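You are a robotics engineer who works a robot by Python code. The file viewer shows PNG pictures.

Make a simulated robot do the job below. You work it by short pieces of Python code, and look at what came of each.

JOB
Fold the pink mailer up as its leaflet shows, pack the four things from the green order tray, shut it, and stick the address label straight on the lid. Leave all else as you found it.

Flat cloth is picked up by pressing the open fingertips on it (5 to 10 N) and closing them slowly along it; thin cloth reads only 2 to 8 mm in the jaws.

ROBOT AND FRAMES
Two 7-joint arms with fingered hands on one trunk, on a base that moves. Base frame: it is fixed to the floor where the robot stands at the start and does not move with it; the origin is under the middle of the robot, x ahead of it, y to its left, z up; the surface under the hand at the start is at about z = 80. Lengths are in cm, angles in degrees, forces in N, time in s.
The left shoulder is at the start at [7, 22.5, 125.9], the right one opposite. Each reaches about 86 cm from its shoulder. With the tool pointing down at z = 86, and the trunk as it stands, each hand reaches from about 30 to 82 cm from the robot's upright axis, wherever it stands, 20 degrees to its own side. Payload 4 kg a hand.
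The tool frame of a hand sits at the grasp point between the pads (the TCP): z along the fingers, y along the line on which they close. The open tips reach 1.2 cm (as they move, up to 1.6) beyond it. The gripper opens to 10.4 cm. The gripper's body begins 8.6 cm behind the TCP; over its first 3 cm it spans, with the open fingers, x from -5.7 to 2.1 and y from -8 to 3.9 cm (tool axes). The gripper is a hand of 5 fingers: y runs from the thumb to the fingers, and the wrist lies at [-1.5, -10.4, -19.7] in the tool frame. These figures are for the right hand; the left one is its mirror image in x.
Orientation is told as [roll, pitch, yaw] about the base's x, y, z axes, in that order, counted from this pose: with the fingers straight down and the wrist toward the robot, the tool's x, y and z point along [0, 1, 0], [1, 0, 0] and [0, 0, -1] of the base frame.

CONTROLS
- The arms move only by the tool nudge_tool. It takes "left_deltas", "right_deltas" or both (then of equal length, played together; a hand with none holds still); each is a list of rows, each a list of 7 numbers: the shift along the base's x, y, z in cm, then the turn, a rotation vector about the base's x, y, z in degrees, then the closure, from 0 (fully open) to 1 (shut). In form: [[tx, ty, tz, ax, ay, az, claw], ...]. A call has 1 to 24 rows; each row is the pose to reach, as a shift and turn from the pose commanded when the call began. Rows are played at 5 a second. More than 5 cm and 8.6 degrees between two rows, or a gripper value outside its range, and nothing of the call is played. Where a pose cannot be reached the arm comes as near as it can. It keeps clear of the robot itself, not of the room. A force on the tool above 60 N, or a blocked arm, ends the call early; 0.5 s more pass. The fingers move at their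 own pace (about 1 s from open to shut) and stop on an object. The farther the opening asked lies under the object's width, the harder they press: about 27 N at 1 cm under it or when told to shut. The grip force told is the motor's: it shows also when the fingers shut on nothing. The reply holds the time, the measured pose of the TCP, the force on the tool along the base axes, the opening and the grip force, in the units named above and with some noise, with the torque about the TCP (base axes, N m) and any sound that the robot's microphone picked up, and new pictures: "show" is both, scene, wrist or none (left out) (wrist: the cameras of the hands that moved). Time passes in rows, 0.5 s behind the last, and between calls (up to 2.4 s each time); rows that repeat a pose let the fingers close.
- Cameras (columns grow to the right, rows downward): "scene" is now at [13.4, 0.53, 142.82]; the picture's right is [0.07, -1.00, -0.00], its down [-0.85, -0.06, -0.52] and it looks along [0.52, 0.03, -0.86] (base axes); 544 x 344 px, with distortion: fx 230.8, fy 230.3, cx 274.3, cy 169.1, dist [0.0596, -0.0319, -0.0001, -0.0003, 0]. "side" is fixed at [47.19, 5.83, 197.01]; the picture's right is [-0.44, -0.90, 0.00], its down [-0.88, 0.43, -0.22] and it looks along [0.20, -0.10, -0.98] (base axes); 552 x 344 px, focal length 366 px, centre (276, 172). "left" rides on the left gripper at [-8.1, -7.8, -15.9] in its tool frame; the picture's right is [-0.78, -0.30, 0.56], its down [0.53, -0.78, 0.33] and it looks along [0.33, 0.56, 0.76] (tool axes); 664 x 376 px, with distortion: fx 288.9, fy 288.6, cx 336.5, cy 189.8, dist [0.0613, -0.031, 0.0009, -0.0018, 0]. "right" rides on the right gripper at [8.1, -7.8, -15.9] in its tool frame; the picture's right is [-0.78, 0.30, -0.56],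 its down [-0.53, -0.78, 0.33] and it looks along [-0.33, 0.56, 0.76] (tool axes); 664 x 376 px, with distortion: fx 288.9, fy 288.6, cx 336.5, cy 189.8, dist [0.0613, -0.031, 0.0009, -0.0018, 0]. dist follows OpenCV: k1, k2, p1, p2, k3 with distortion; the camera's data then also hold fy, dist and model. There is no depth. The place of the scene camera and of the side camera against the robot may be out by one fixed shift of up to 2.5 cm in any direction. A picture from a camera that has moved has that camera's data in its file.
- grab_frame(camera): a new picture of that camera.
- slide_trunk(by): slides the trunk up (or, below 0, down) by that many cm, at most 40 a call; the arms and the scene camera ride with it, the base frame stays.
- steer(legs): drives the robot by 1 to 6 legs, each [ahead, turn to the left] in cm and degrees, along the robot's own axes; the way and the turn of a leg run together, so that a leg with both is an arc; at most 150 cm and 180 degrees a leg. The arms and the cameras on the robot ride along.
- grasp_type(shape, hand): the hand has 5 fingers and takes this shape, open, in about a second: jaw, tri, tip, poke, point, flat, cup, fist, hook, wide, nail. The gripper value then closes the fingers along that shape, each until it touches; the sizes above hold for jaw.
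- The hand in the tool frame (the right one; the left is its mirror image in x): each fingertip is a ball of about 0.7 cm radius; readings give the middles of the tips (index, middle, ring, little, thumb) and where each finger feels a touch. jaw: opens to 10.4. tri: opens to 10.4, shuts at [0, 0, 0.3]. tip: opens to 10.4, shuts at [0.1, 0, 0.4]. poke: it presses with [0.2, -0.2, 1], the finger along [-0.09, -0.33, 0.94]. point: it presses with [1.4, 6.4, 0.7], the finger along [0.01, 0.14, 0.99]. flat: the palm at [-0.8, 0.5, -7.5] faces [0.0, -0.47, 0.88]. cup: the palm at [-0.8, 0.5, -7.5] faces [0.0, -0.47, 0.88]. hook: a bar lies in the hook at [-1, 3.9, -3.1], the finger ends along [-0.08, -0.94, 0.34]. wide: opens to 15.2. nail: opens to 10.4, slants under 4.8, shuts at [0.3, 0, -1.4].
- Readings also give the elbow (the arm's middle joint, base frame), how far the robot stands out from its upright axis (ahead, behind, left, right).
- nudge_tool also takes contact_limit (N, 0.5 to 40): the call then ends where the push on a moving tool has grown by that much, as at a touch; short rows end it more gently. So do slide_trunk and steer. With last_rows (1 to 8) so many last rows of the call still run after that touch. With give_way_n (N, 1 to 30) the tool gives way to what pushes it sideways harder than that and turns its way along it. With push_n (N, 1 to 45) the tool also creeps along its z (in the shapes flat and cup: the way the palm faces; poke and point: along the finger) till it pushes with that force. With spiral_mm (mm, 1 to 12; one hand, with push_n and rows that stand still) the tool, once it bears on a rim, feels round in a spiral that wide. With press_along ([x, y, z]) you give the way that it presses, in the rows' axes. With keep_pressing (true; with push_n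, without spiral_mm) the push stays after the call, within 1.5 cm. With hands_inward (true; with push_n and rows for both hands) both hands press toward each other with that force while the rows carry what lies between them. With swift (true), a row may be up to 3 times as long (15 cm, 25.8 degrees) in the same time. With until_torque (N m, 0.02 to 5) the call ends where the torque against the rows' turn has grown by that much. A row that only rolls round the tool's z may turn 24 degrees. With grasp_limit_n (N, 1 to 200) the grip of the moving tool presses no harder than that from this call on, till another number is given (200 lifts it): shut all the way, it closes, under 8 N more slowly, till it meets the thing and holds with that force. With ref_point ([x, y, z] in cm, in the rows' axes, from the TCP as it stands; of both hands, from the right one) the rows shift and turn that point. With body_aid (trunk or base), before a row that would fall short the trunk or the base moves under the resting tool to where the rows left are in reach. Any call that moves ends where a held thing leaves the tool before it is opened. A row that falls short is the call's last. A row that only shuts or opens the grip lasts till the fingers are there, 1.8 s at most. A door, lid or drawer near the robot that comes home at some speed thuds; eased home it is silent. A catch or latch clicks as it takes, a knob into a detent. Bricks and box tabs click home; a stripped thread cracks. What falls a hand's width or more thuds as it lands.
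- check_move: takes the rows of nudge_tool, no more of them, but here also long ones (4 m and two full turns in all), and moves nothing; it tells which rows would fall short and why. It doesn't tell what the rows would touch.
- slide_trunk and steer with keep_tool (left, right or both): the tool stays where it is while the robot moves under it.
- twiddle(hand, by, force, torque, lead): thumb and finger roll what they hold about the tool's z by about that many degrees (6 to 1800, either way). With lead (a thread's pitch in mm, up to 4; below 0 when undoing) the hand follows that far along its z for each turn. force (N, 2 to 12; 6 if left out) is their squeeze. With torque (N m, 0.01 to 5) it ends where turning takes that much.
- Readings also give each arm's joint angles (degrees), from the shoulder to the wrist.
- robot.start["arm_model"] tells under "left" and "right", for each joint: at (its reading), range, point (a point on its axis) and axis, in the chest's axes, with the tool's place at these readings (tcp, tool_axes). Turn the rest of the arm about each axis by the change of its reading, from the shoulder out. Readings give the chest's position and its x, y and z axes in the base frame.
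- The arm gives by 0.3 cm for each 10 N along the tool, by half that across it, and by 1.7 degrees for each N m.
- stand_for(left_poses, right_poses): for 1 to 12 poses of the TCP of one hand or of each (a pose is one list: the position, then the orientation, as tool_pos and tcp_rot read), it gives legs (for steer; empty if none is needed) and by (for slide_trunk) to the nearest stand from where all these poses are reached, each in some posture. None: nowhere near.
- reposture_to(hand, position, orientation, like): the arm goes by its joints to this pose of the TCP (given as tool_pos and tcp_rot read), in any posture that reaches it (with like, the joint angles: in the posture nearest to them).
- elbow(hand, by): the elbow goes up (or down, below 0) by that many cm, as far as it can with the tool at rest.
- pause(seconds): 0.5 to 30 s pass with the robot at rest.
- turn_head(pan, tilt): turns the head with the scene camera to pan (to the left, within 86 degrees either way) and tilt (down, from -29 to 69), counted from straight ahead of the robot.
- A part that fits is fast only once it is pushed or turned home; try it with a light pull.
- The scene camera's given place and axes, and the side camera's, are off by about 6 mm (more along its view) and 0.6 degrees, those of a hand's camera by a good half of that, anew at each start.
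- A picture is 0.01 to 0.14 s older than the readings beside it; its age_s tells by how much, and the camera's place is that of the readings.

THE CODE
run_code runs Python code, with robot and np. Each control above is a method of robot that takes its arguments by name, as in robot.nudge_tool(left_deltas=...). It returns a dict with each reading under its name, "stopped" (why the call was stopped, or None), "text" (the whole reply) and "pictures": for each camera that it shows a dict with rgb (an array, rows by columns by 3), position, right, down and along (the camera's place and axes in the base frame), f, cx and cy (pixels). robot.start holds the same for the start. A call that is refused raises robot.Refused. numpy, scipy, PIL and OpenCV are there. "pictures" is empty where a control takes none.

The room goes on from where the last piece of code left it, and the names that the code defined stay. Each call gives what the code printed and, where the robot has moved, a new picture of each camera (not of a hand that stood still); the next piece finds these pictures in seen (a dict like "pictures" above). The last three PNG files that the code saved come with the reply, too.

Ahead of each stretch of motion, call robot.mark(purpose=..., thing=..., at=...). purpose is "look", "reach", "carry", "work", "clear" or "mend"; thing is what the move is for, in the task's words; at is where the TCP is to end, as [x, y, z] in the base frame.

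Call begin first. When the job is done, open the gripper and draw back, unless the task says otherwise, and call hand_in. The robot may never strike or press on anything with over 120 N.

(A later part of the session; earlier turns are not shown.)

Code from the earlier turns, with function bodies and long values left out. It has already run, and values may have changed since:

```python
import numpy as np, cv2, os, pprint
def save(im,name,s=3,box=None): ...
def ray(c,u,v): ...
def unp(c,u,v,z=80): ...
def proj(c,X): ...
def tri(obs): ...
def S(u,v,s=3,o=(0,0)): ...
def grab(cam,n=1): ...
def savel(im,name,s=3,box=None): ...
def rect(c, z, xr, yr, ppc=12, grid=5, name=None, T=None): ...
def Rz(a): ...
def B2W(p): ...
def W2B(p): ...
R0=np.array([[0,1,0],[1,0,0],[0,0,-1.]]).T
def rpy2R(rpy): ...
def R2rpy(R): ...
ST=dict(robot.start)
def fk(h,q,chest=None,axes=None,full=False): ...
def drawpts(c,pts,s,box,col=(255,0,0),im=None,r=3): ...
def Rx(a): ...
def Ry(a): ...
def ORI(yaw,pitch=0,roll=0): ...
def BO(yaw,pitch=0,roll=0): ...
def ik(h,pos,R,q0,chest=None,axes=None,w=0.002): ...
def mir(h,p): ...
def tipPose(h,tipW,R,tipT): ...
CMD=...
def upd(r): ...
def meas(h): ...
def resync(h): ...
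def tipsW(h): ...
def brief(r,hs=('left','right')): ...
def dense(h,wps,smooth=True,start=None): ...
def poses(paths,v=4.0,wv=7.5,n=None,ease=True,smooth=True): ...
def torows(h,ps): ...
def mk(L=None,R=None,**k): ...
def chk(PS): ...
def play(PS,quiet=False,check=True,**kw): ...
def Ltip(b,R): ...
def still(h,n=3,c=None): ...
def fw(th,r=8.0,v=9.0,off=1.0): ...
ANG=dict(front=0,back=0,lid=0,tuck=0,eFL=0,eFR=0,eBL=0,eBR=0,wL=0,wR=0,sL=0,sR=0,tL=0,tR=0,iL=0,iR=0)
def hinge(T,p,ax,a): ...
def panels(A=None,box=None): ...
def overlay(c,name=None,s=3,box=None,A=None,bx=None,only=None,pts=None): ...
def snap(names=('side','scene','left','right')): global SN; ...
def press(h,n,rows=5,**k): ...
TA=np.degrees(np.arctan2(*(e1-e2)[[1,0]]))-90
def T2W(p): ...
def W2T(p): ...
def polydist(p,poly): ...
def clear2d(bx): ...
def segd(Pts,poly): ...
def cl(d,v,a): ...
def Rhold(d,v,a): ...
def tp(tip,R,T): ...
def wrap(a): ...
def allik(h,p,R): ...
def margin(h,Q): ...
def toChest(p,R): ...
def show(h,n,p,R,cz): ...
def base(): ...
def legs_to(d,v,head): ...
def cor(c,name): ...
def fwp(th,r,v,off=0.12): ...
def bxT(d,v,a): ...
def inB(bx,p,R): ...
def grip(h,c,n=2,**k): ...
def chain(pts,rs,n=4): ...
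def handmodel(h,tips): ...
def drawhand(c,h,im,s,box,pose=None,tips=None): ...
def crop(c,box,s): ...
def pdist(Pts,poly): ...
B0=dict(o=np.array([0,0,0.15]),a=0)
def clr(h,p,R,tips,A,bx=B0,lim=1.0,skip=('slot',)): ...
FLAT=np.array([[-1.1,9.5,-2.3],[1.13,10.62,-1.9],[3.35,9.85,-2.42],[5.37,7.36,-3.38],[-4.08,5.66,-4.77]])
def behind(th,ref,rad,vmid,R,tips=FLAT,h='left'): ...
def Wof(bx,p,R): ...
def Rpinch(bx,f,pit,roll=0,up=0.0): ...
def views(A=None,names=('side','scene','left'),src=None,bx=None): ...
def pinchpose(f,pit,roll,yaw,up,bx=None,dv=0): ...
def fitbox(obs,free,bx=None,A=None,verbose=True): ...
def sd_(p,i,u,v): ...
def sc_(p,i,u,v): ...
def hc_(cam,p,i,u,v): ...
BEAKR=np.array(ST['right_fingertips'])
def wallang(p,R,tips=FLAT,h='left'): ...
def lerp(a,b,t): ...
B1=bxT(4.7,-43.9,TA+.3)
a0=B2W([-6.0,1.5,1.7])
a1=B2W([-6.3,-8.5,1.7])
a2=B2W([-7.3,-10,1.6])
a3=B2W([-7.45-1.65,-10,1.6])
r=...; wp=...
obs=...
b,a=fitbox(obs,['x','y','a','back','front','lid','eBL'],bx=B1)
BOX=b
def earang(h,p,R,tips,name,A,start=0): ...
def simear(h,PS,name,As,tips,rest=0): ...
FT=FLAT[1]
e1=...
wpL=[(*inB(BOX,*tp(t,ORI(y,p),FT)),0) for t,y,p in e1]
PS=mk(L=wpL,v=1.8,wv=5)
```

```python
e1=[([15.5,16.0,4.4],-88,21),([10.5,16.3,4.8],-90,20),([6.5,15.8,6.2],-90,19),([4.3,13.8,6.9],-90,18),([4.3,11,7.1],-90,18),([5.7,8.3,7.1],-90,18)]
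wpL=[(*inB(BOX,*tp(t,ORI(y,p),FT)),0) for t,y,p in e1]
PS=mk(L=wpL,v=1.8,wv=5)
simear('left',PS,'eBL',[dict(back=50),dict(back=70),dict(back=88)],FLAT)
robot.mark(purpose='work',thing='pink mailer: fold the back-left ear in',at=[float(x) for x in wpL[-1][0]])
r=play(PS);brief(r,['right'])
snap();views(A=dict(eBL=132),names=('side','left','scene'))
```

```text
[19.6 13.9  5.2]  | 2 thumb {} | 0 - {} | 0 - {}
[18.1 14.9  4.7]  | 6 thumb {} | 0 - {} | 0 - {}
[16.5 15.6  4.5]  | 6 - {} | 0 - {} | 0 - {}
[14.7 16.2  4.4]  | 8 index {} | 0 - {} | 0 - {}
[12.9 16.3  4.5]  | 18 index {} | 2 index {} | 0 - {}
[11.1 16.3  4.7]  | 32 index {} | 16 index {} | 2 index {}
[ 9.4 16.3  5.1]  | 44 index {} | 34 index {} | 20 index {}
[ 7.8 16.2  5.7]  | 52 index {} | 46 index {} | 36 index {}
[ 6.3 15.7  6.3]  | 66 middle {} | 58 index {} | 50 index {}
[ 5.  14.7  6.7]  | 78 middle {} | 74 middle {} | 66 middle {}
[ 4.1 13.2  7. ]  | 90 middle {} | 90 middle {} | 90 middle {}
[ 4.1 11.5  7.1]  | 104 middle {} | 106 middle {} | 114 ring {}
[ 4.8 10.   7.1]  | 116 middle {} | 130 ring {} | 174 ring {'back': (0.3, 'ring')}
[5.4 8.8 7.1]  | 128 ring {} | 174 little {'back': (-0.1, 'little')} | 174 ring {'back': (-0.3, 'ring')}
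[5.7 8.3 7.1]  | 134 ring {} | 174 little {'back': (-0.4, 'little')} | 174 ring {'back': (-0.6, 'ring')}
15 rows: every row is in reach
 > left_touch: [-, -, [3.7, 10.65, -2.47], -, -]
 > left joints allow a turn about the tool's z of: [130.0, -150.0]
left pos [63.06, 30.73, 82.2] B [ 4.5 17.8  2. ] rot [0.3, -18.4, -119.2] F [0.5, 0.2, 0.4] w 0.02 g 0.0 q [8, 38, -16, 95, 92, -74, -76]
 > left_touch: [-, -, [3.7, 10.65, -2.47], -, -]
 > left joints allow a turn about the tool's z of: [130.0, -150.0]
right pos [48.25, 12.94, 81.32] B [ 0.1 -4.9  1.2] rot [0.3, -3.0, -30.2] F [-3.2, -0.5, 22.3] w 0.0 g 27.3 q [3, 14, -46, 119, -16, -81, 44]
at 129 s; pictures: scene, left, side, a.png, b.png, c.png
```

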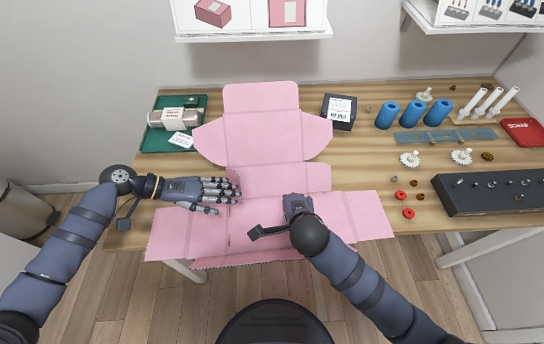

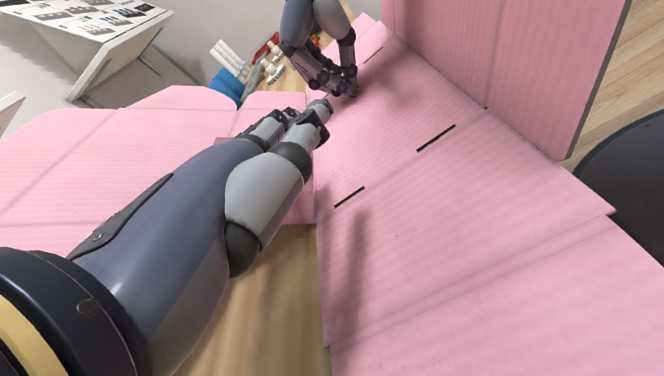

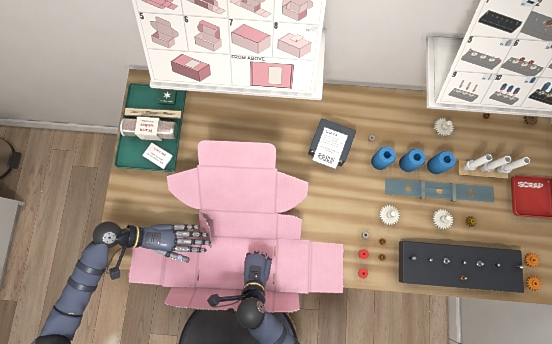

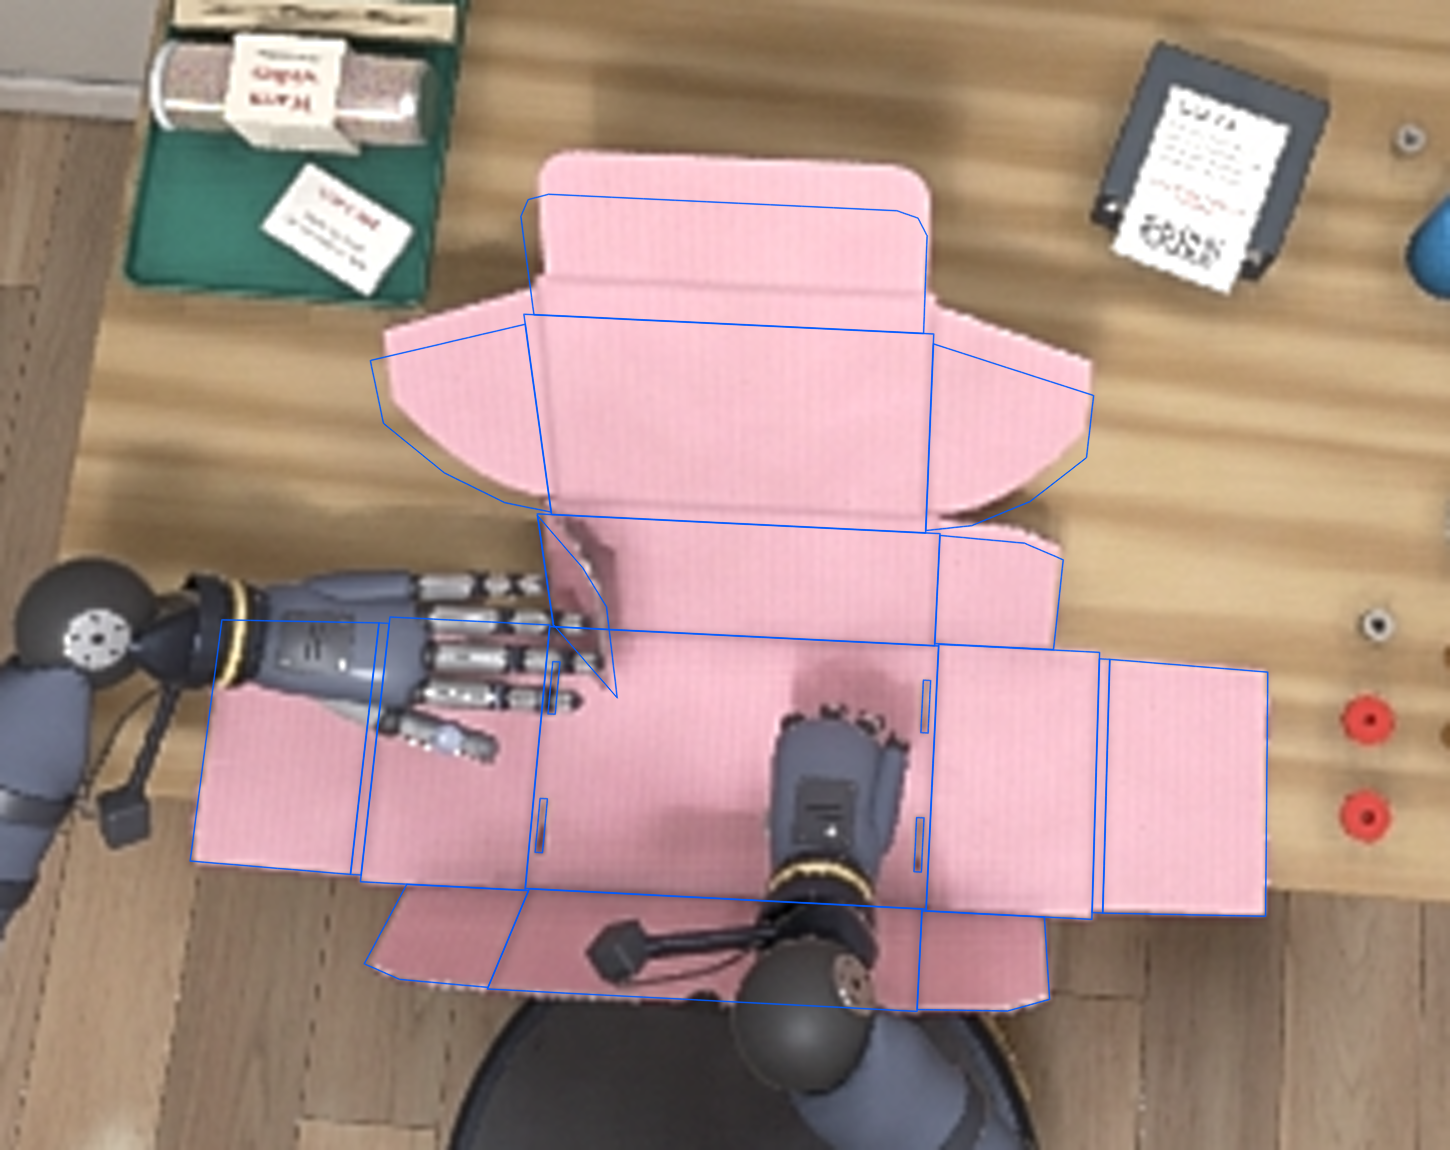

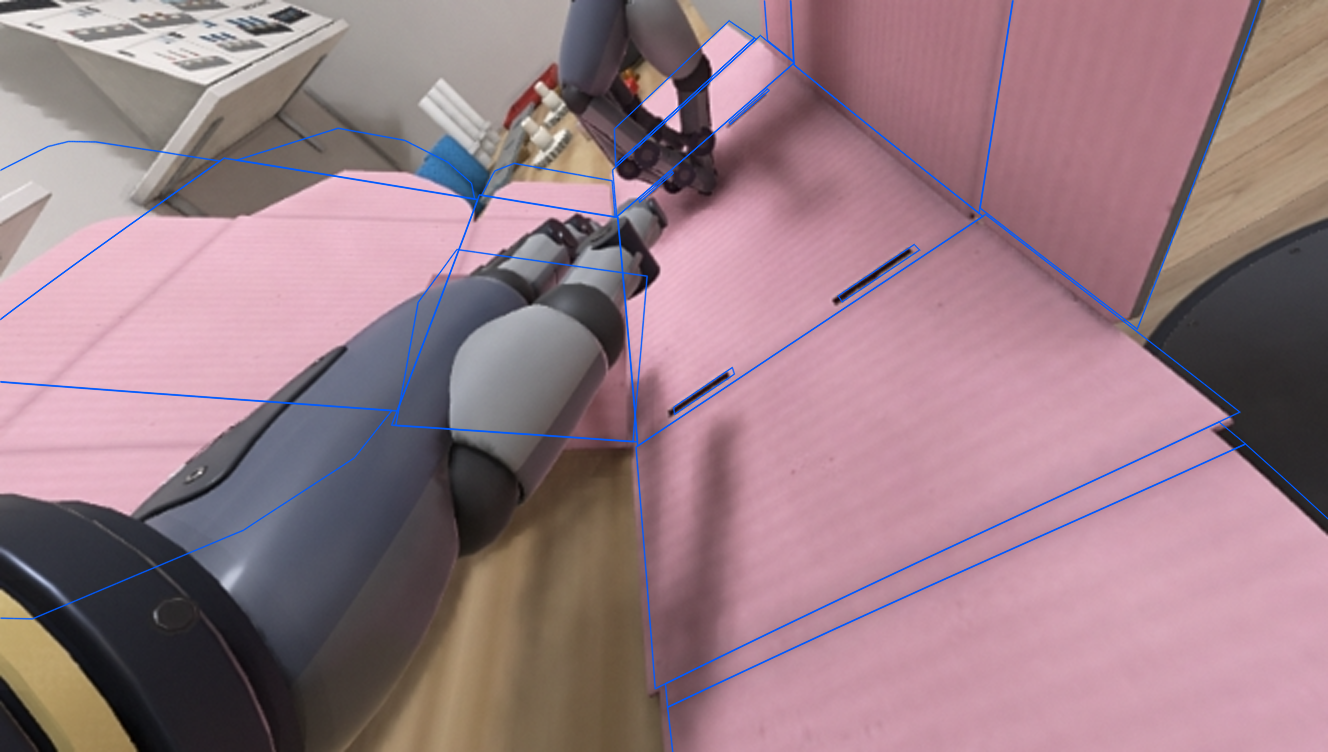

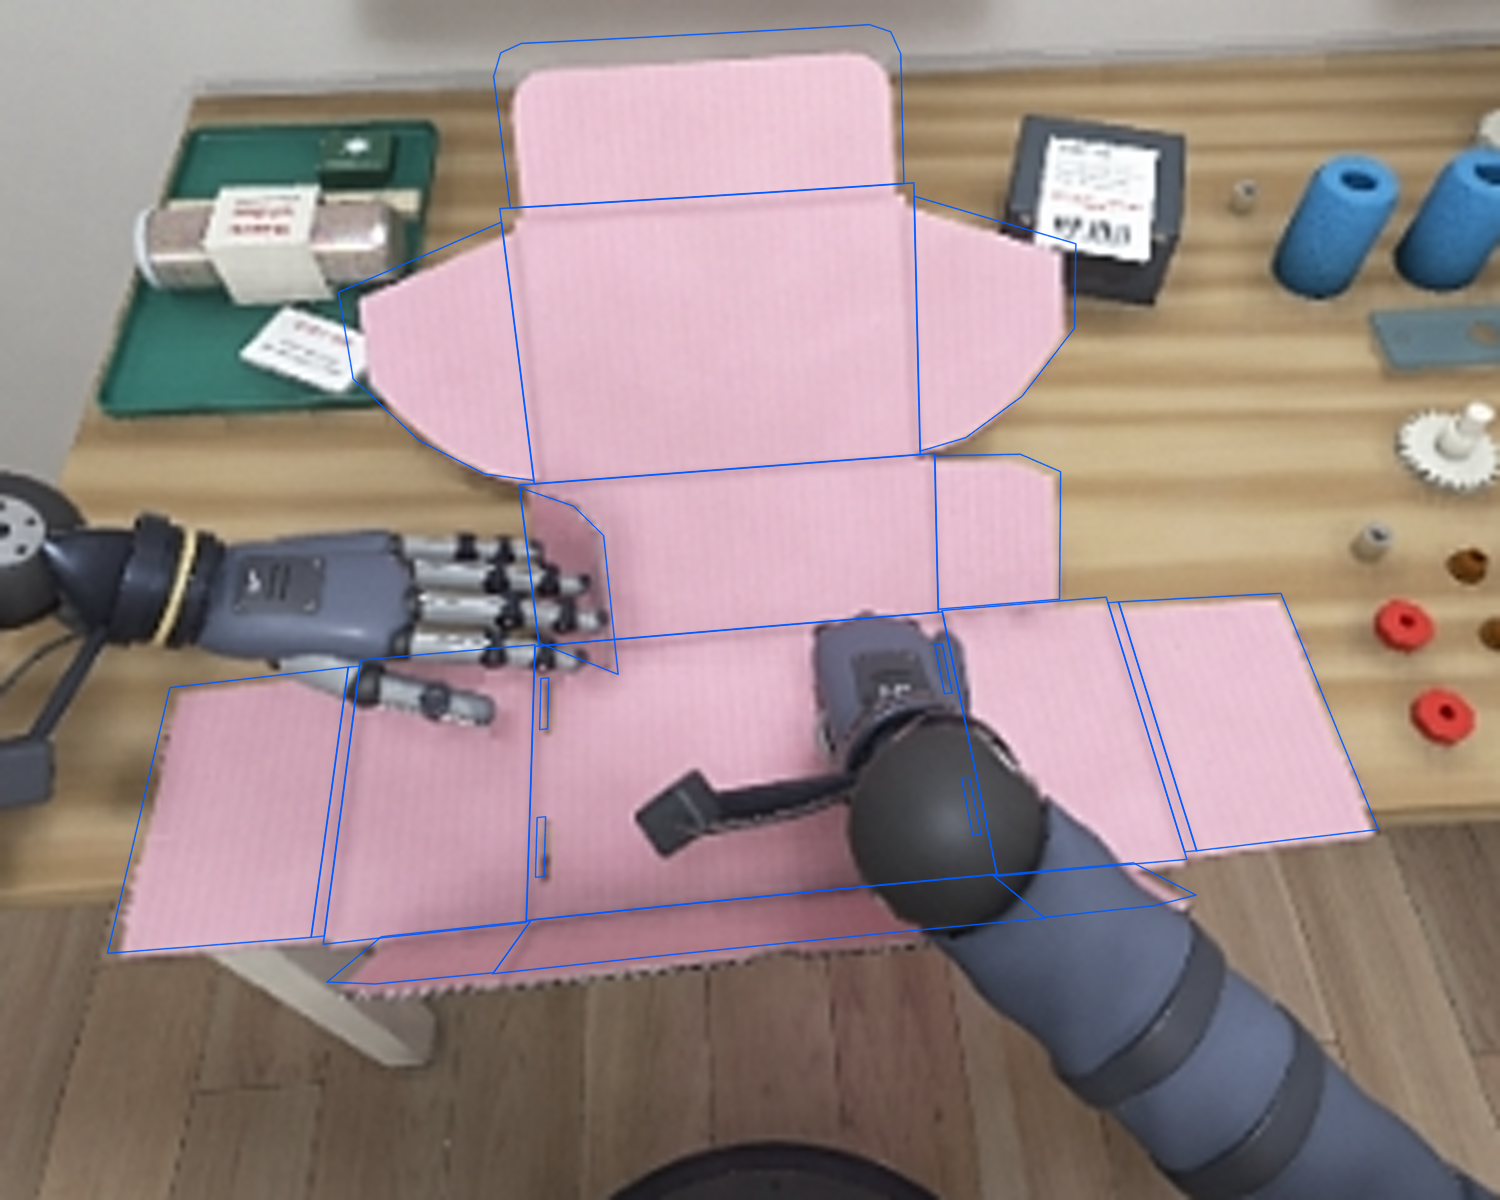

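```python
e2a=[([4.5,14,7.2],-88,18),([1,20.5,6.8],-82,18),([-8,22,5.8],-74,18),([-14,20,4.8],-70,18),([-15,16.3,4.4],-70,18)]
e2b=[([-11,15.8,4.8],-72,18),([-7,15.4,5.9],-78,18),([-4.2,13.8,6.6],-85,18),([-3.8,11,6.8],-88,18),([-4.9,8.4,6.8],-88,18)]
mkw=lambda e,h='left':[(*inB(BOX,*tp(t,ORI(y,p),FT)),0) for t,y,p in e]
PS=mk(L=mkw(e2a+e2b),v=2.6,wv=5);chk(PS)
simear('left',PS,'eFL',[dict(front=60,eBL=130),dict(front=80,eBL=130)],FLAT)
```

```text
23 rows: every row is in reach
[5.6 9.8 7.2]  | 0 - {} | 0 - {}
[ 5.1 12.3  7.2]  | 0 - {} | 0 - {}
[ 4.2 14.6  7.2]  | 0 - {} | 0 - {}
[ 3.2 16.8  7.1]  | 0 - {} | 0 - {}
[ 2.  18.9  7. ]  | 0 - {} | 0 - {}
[ 0.7 20.9  6.8]  | 0 - {} | 0 - {}
[-1.3 21.9  6.5]  | 0 - {} | 0 - {}
[-3.6 22.3  6.3]  | 0 - {} | 0 - {}
[-5.8 22.3  6.1]  | 0 - {} | 0 - {}
[-8.  22.   5.8]  | 0 - {} | 0 - {}
[-10.2  21.4   5.5]  | 0 - {} | 0 - {}
[-12.4  20.7   5.1]  | 0 - {} | 0 - {}
[-14.4  19.6   4.7]  | 0 - {} | 0 - {}
[-15.1  17.2   4.5]  | 0 - {} | 0 - {}
[-13.7  15.8   4.5]  | 0 little {} | 0 - {}
[-11.3  15.8   4.8]  | 22 ring {} | 4 little {}
[-9.2 15.7  5.2]  | 42 ring {} | 28 ring {}
[-7.2 15.5  5.8]  | 58 middle {} | 48 ring {}
[-5.4 14.9  6.3]  | 72 middle {} | 66 middle {}
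[-4.1 13.4  6.6]  | 88 middle {} | 88 middle {}
[-3.8 10.9  6.8]  | 110 middle {} | 116 middle {}
[-4.4  9.1  6.8]  | 126 index {} | 148 index {}
[-4.9  8.4  6.8]  | 138 index {} | 162 index {}
at 129 s; pictures: scene, side
```

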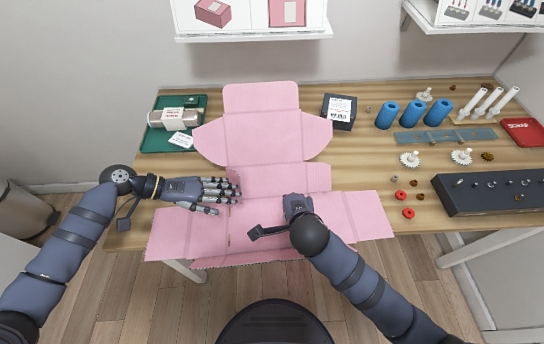

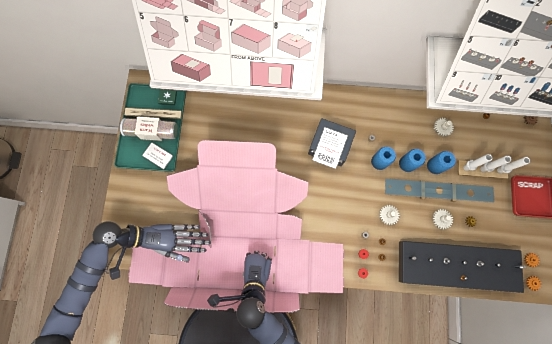

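```python
w=mkw(e2a);robot.mark(purpose='reach',thing='pink mailer: front-left ear',at=[float(x) for x in w[-1][0]])
r=play(mk(L=w,v=3.4,wv=6),quiet=True)
if not r['stopped']:
    w=mkw(e2b);robot.mark(purpose='work',thing='pink mailer: fold the front-left ear in',at=[float(x) for x in w[-1][0]])
    r=play(mk(L=w,v=2.0,wv=5))
brief(r,['right'])
snap();views(A=dict(eBL=62,eFL=135),names=('side','left','scene'))
```

```text
12 rows: every row is in reach
12 rows: every row is in reach
 > left_touch: [-, -, [3.86, 10.0, -2.24], [5.04, 7.27, -4.93], -]
 > right_touch: [-, -, -, -, [0.83, -3.77, -8.76]]
 > left joints allow a turn about the tool's z of: [220.0, -100.0]
left pos [53.92, 36.37, 82.32] B [-6.2 18.3  2.2] rot [0.9, -20.3, -117.1] F [3.8, 19.1, 5.9] w 0.02 g 0.1 q [-18, 42, -4, 114, 92, -67, -77]
 > left_touch: [-, -, [3.86, 10.0, -2.24], [5.04, 7.27, -4.93], -]
 > right_touch: [-, -, -, -, [0.83, -3.77, -8.76]]
 > left joints allow a turn about the tool's z of: [220.0, -100.0]
right pos [48.33, 12.44, 81.3] B [ 0.4 -5.3  1.1] rot [0.2, -2.7, -30.4] F [0.1, -12.3, 20.7] w 0.0 g 26.6 q [3, 14, -45, 118, -14, -81, 44]
at 134 s; pictures: scene, right, left, side, a.png, b.png, c.png
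```

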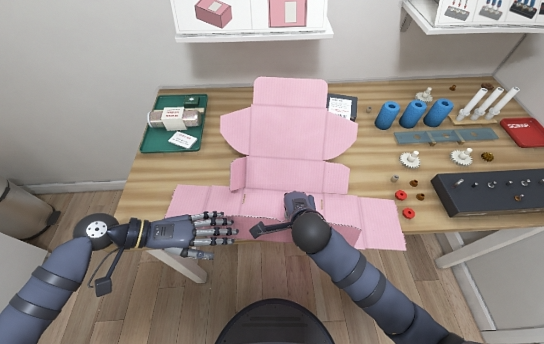

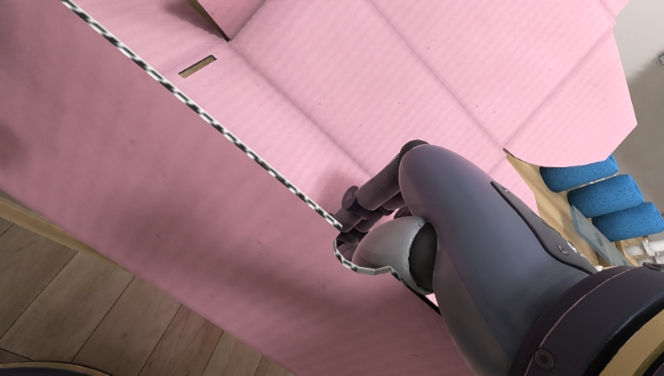

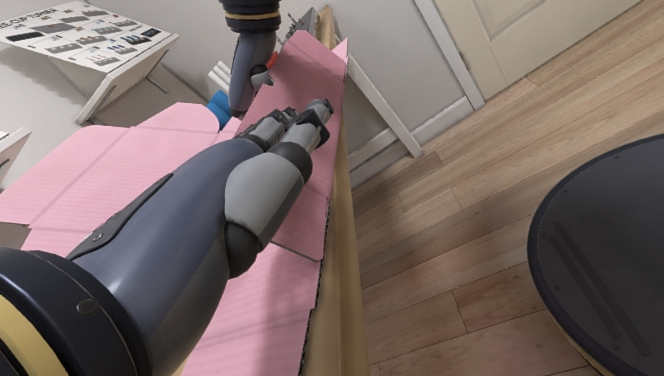

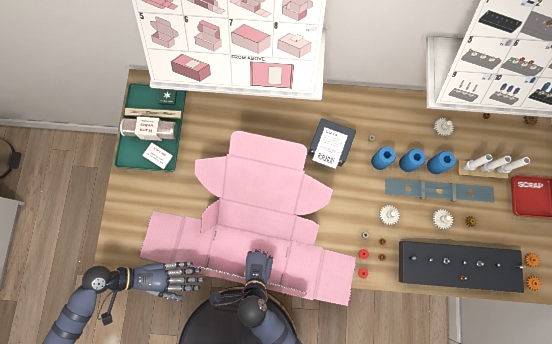

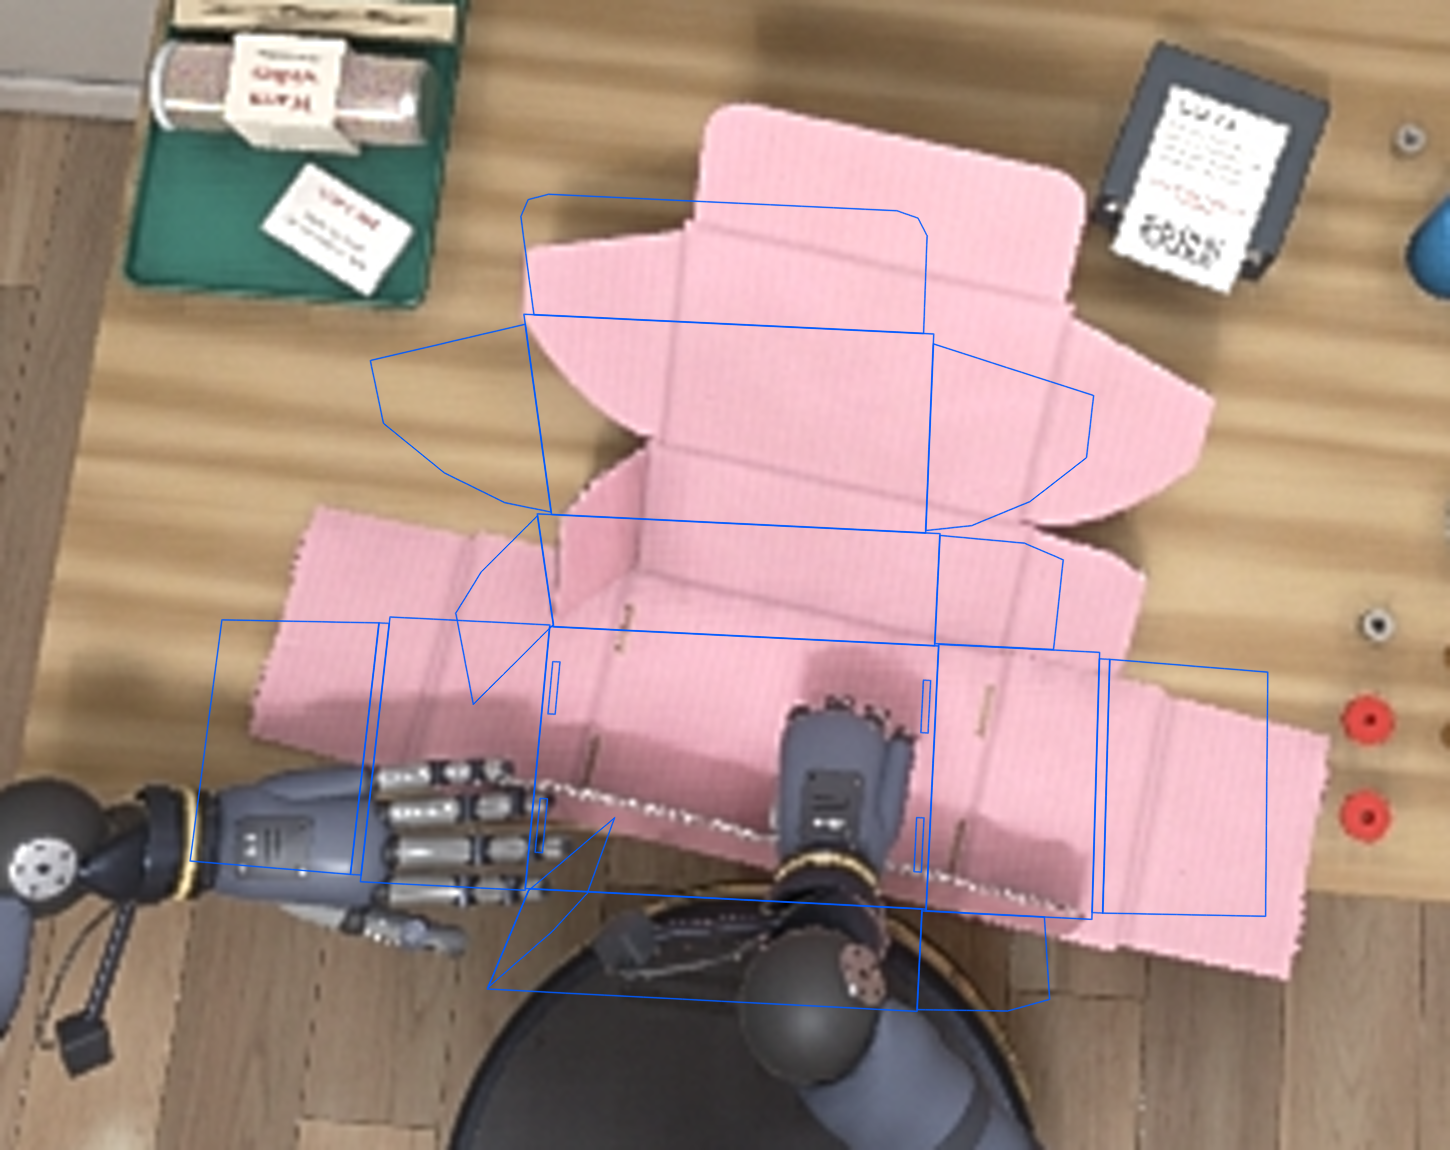

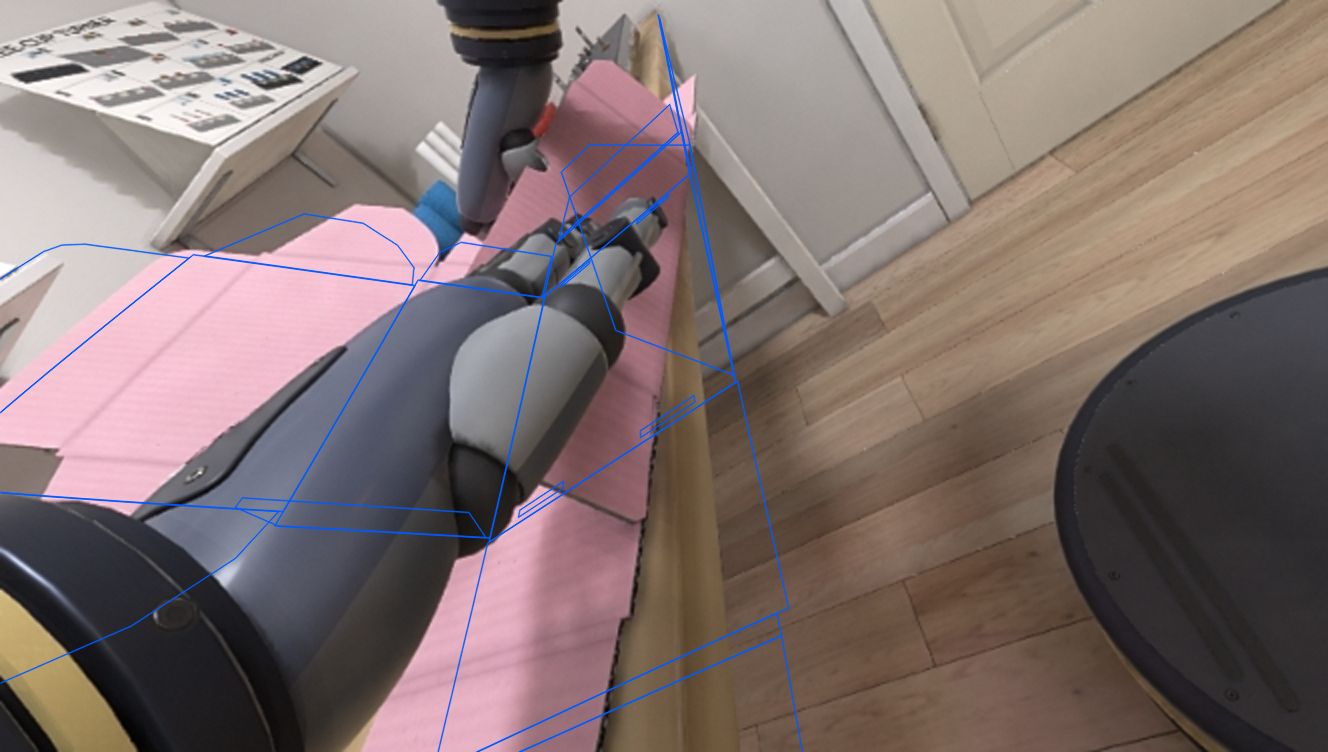

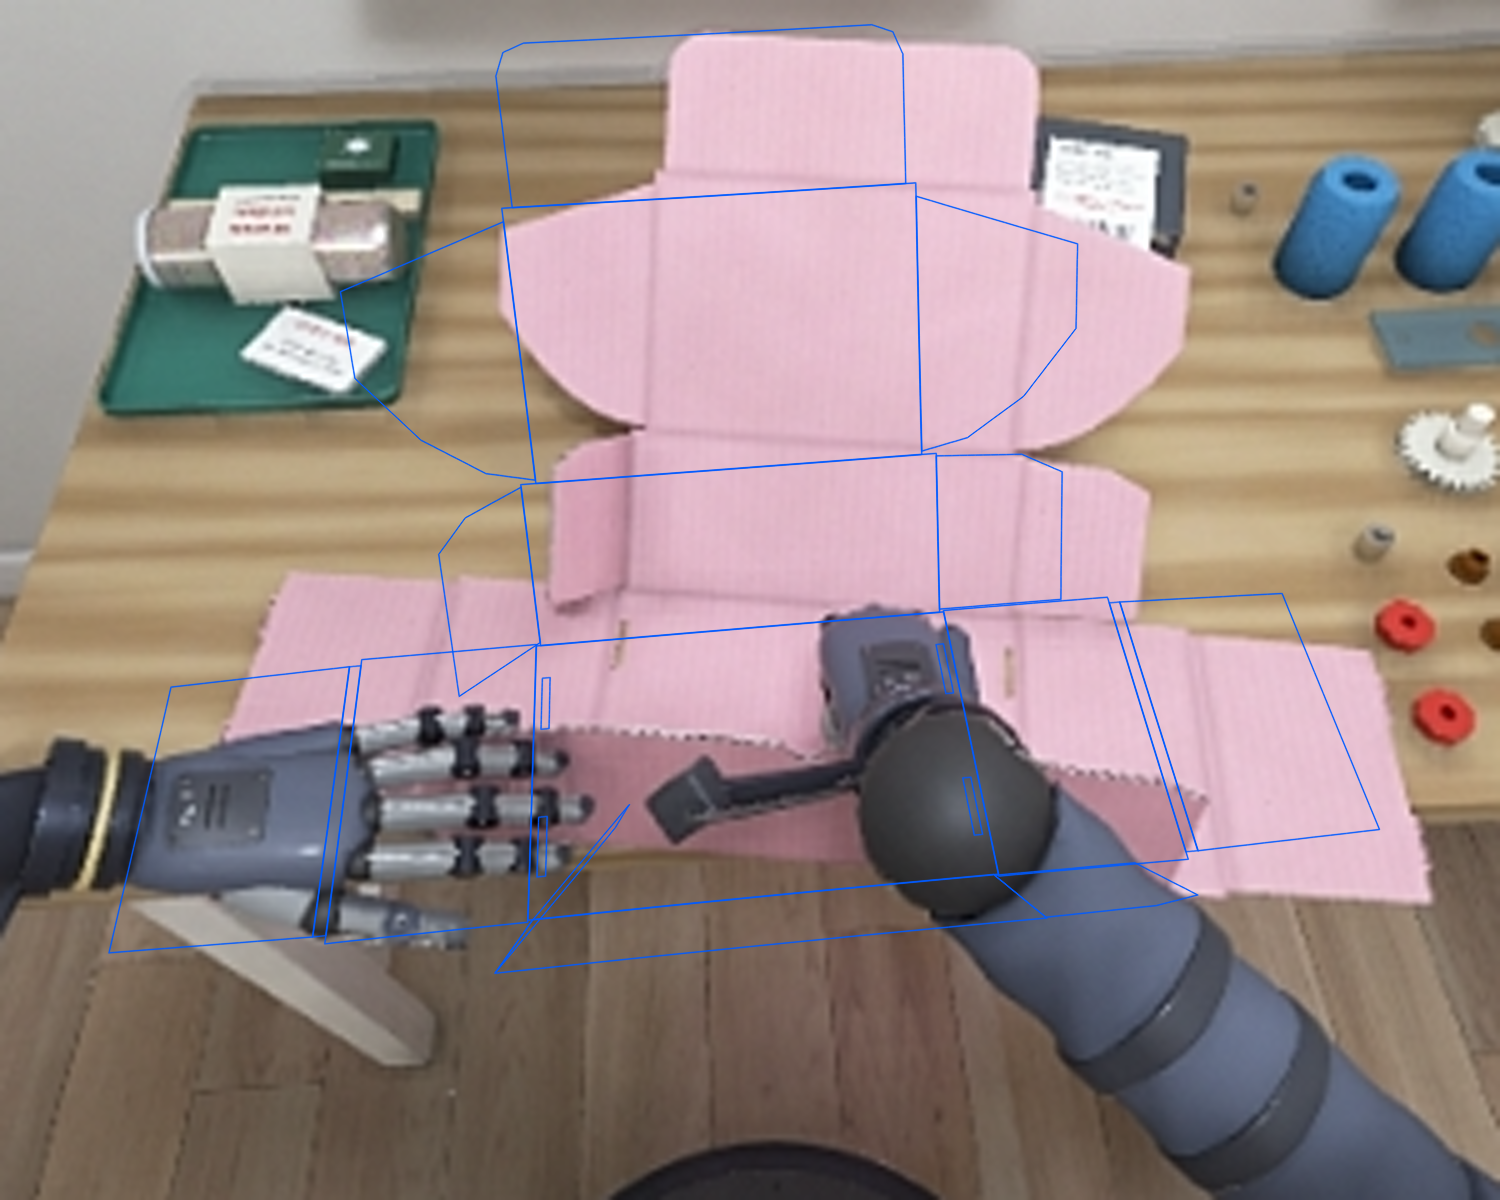

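```python
obs=[sd_('iL',1,250,735),sd_('iL',2,318,507),sd_('iR',1,1288,979),sd_('iR',2,1329,738),sc_('iL',2,288,573),sc_('iR',1,1431,903),sc_('iR',2,1371,651),
('right','slotLb','c',197,67),sd_('slotLb','c',625,627),sd_('slotRb','c',985,711),sc_('slotLb','c',620,644),sc_('slotRb','c',1008,673),
sc_('eFR',2,1208,797),sd_('eFR',2,1082,915),hc_('left','eFL',1,638,522),
sd_('wL',4,526,249),sd_('wR',4,1214,401),sc_('wL',4,501,234),sc_('wR',4,1190,269),sc_('eBL',1,551,608),sc_('eBL',2,552,464),sd_('eBL',1,556,622)]
b,a=fitbox(obs,['x','y','a','back','front','eBL','eFL'],A=dict(front=100,eBL=60))
BOX=b;ANG.update(back=a['back'],eBL=a['eBL'])
def rel(h): p,R=meas(h);return W2B(p),Rz(-BOX['a'])@R
print(rel('right')[0],R2rpy(rel('right')[1]),rel('left')[0],R2rpy(rel('left')[1]),W2B(tipsW('left')).round(1))
print(W2T(panels()['iR']).round(1),W2T(panels()['iL']).round(1))
def maxwall(h,p,R,tips,name='front'):
    for th in range(55,120,2):
        c=clr(h,p,R,tips,{name:th},lim=9)
        if c.get(name,(9,))[0]<0: return th,c[name][1]
pr=rel('right')[0]
for du in(0,-1.5,-2.5):
    print(du,[(pit,maxwall('right',pr+[du,0,0],ORI(5,pit),BEAKR)) for pit in(3,10,15,20,25,30)])
```

```text
T [  6.37 -47.04   0.15] yaw-TA -8.4 {} {'back': np.float64(42.0), 'front': np.float64(105.9), 'eBL': np.float64(68.4), 'eFL': np.float64(-2.6)} res [0.3 0.2 0.3 0.3 0.5 0.4 0.2 0.3 0.3 0.3 0.3 0.3 0.3 0.3 0.4 0.2 0.1 0.6 0.4 0.3 0.3 0.3]
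[-0.9  -2.32  1.15] [ 0.2  -2.7   8.37] [-11.53  19.84   2.17] [  0.9  -20.3  -78.33] [[-11.1  11.6   7.9]
 [ -8.6  11.    7.7]
 [ -6.5  12.6   7.7]
 [ -5.   15.1   9. ]
 [-14.9  15.4   8.5]]
[[ -4.5 -68.7   0.2]
 [ -5.6 -78.5   0.2]
 [  8.8 -80.6   0.2]
 [ 10.5 -70.9   0.2]] [[  2.2 -23.2   0.2]
 [  3.9 -13.4   0.2]
 [ 18.4 -15.5   0.2]
 [ 17.2 -25.4   0.2]]
0 [(3, (101, 'palm')), (10, (77, 'wrist')), (15, (69, 'wrist')), (20, (61, 'wrist')), (25, (55, 'wrist')), (30, (55, 'wrist'))]
-1.5 [(3, (87, 'wrist')), (10, (71, 'wrist')), (15, (63, 'wrist')), (20, (57, 'wrist')), (25, (55, 'wrist')), (30, (55, 'wrist'))]
-2.5 [(3, (87, 'palm')), (10, (69, 'wrist')), (15, (61, 'wrist')), (20, (55, 'wrist')), (25, (55, 'wrist')), (30, (55, 'wrist'))]
at 134 s; pictures: none, as the robot has not moved
```

```python
e3a=[([-10.2,13.6,7.6],-77,19),([-14,15.8,6.0],-74,19),([-14.6,16.6,3.6],-70,19),([-13.2,16.6,3.0],-70,19)]
w=mkw(e3a);robot.mark(purpose='mend',thing='pink mailer: front-left ear, second try',at=[float(x) for x in w[-1][0]])
PS=mk(L=w,v=1.8,wv=5);N=len(PS['left'])
r0=tuple(CMD['right']);pm=meas('right')[0]
r1=(np.r_[pm[:2],r0[0][2]],Rz(-30.2)@Ry(-13.5)@R0,1)
PS['right']=[lerp((lerp(r0,r1,min(1,(i+1)/3))[0],r0[1],1),r1,np.clip((i+1-.4*N)/(.6*N),0,1)) for i in range(N)]
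for p,R,c in PS['left']:
    pb,Rb=W2B(p),Rz(-BOX['a'])@R;print((pb+Rb@FT).round(1),clr('left',pb,Rb,FLAT,dict(front=70),lim=1))
r=play(PS)
snap();views(A=dict(front=72),names=('side','left','scene'))
```

```text
[-8.9 11.2  7.1] {'front': (-0.0, 'index'), 'eFL': (-0.5, 'middle')}
[-9.6 12.8  7.5] {'front': (0.2, 'middle'), 'eFL': (-0.8, 'middle')}
[-10.7  14.1   7.5] {'eFL': (-0.8, 'middle')}
[-12.   14.9   7.2] {'eFL': (-1.0, 'ring')}
[-13.3  15.5   6.5] {'eFL': (-0.4, 'little')}
[-14.3  16.1   5.4] {'eFL': (0.9, 'little')}
[-14.6  16.5   3.9] {}
[-13.8  16.6   3.1] {}
[-13.2  16.6   3. ] {}
9 rows: every row is in reach
 > left joints allow a turn about the tool's z of: [220.0, -90.0]
 > right joints allow a turn about the tool's z of: [50.0, -300.0]
left pos [52.73, 44.11, 77.81] B [-17.3  25.1  -2.3] rot [0.0, -19.1, -109.0] F [0.2, -0.3, 0.2] w 0.02 g 0.1 q [-35, 40, 7, 111, 96, -62, -89]
right pos [48.14, 12.58, 81.34] B [-1.1 -2.3  1.2] rot [0.1, -13.5, -30.3] F [-6.6, -0.3, 18.8] w 0.0 g 27.2 q [-2, 17, -48, 119, -28, -71, 50]
at 137 s; pictures: scene, right, left, side, a.png, b.png, c.png
```

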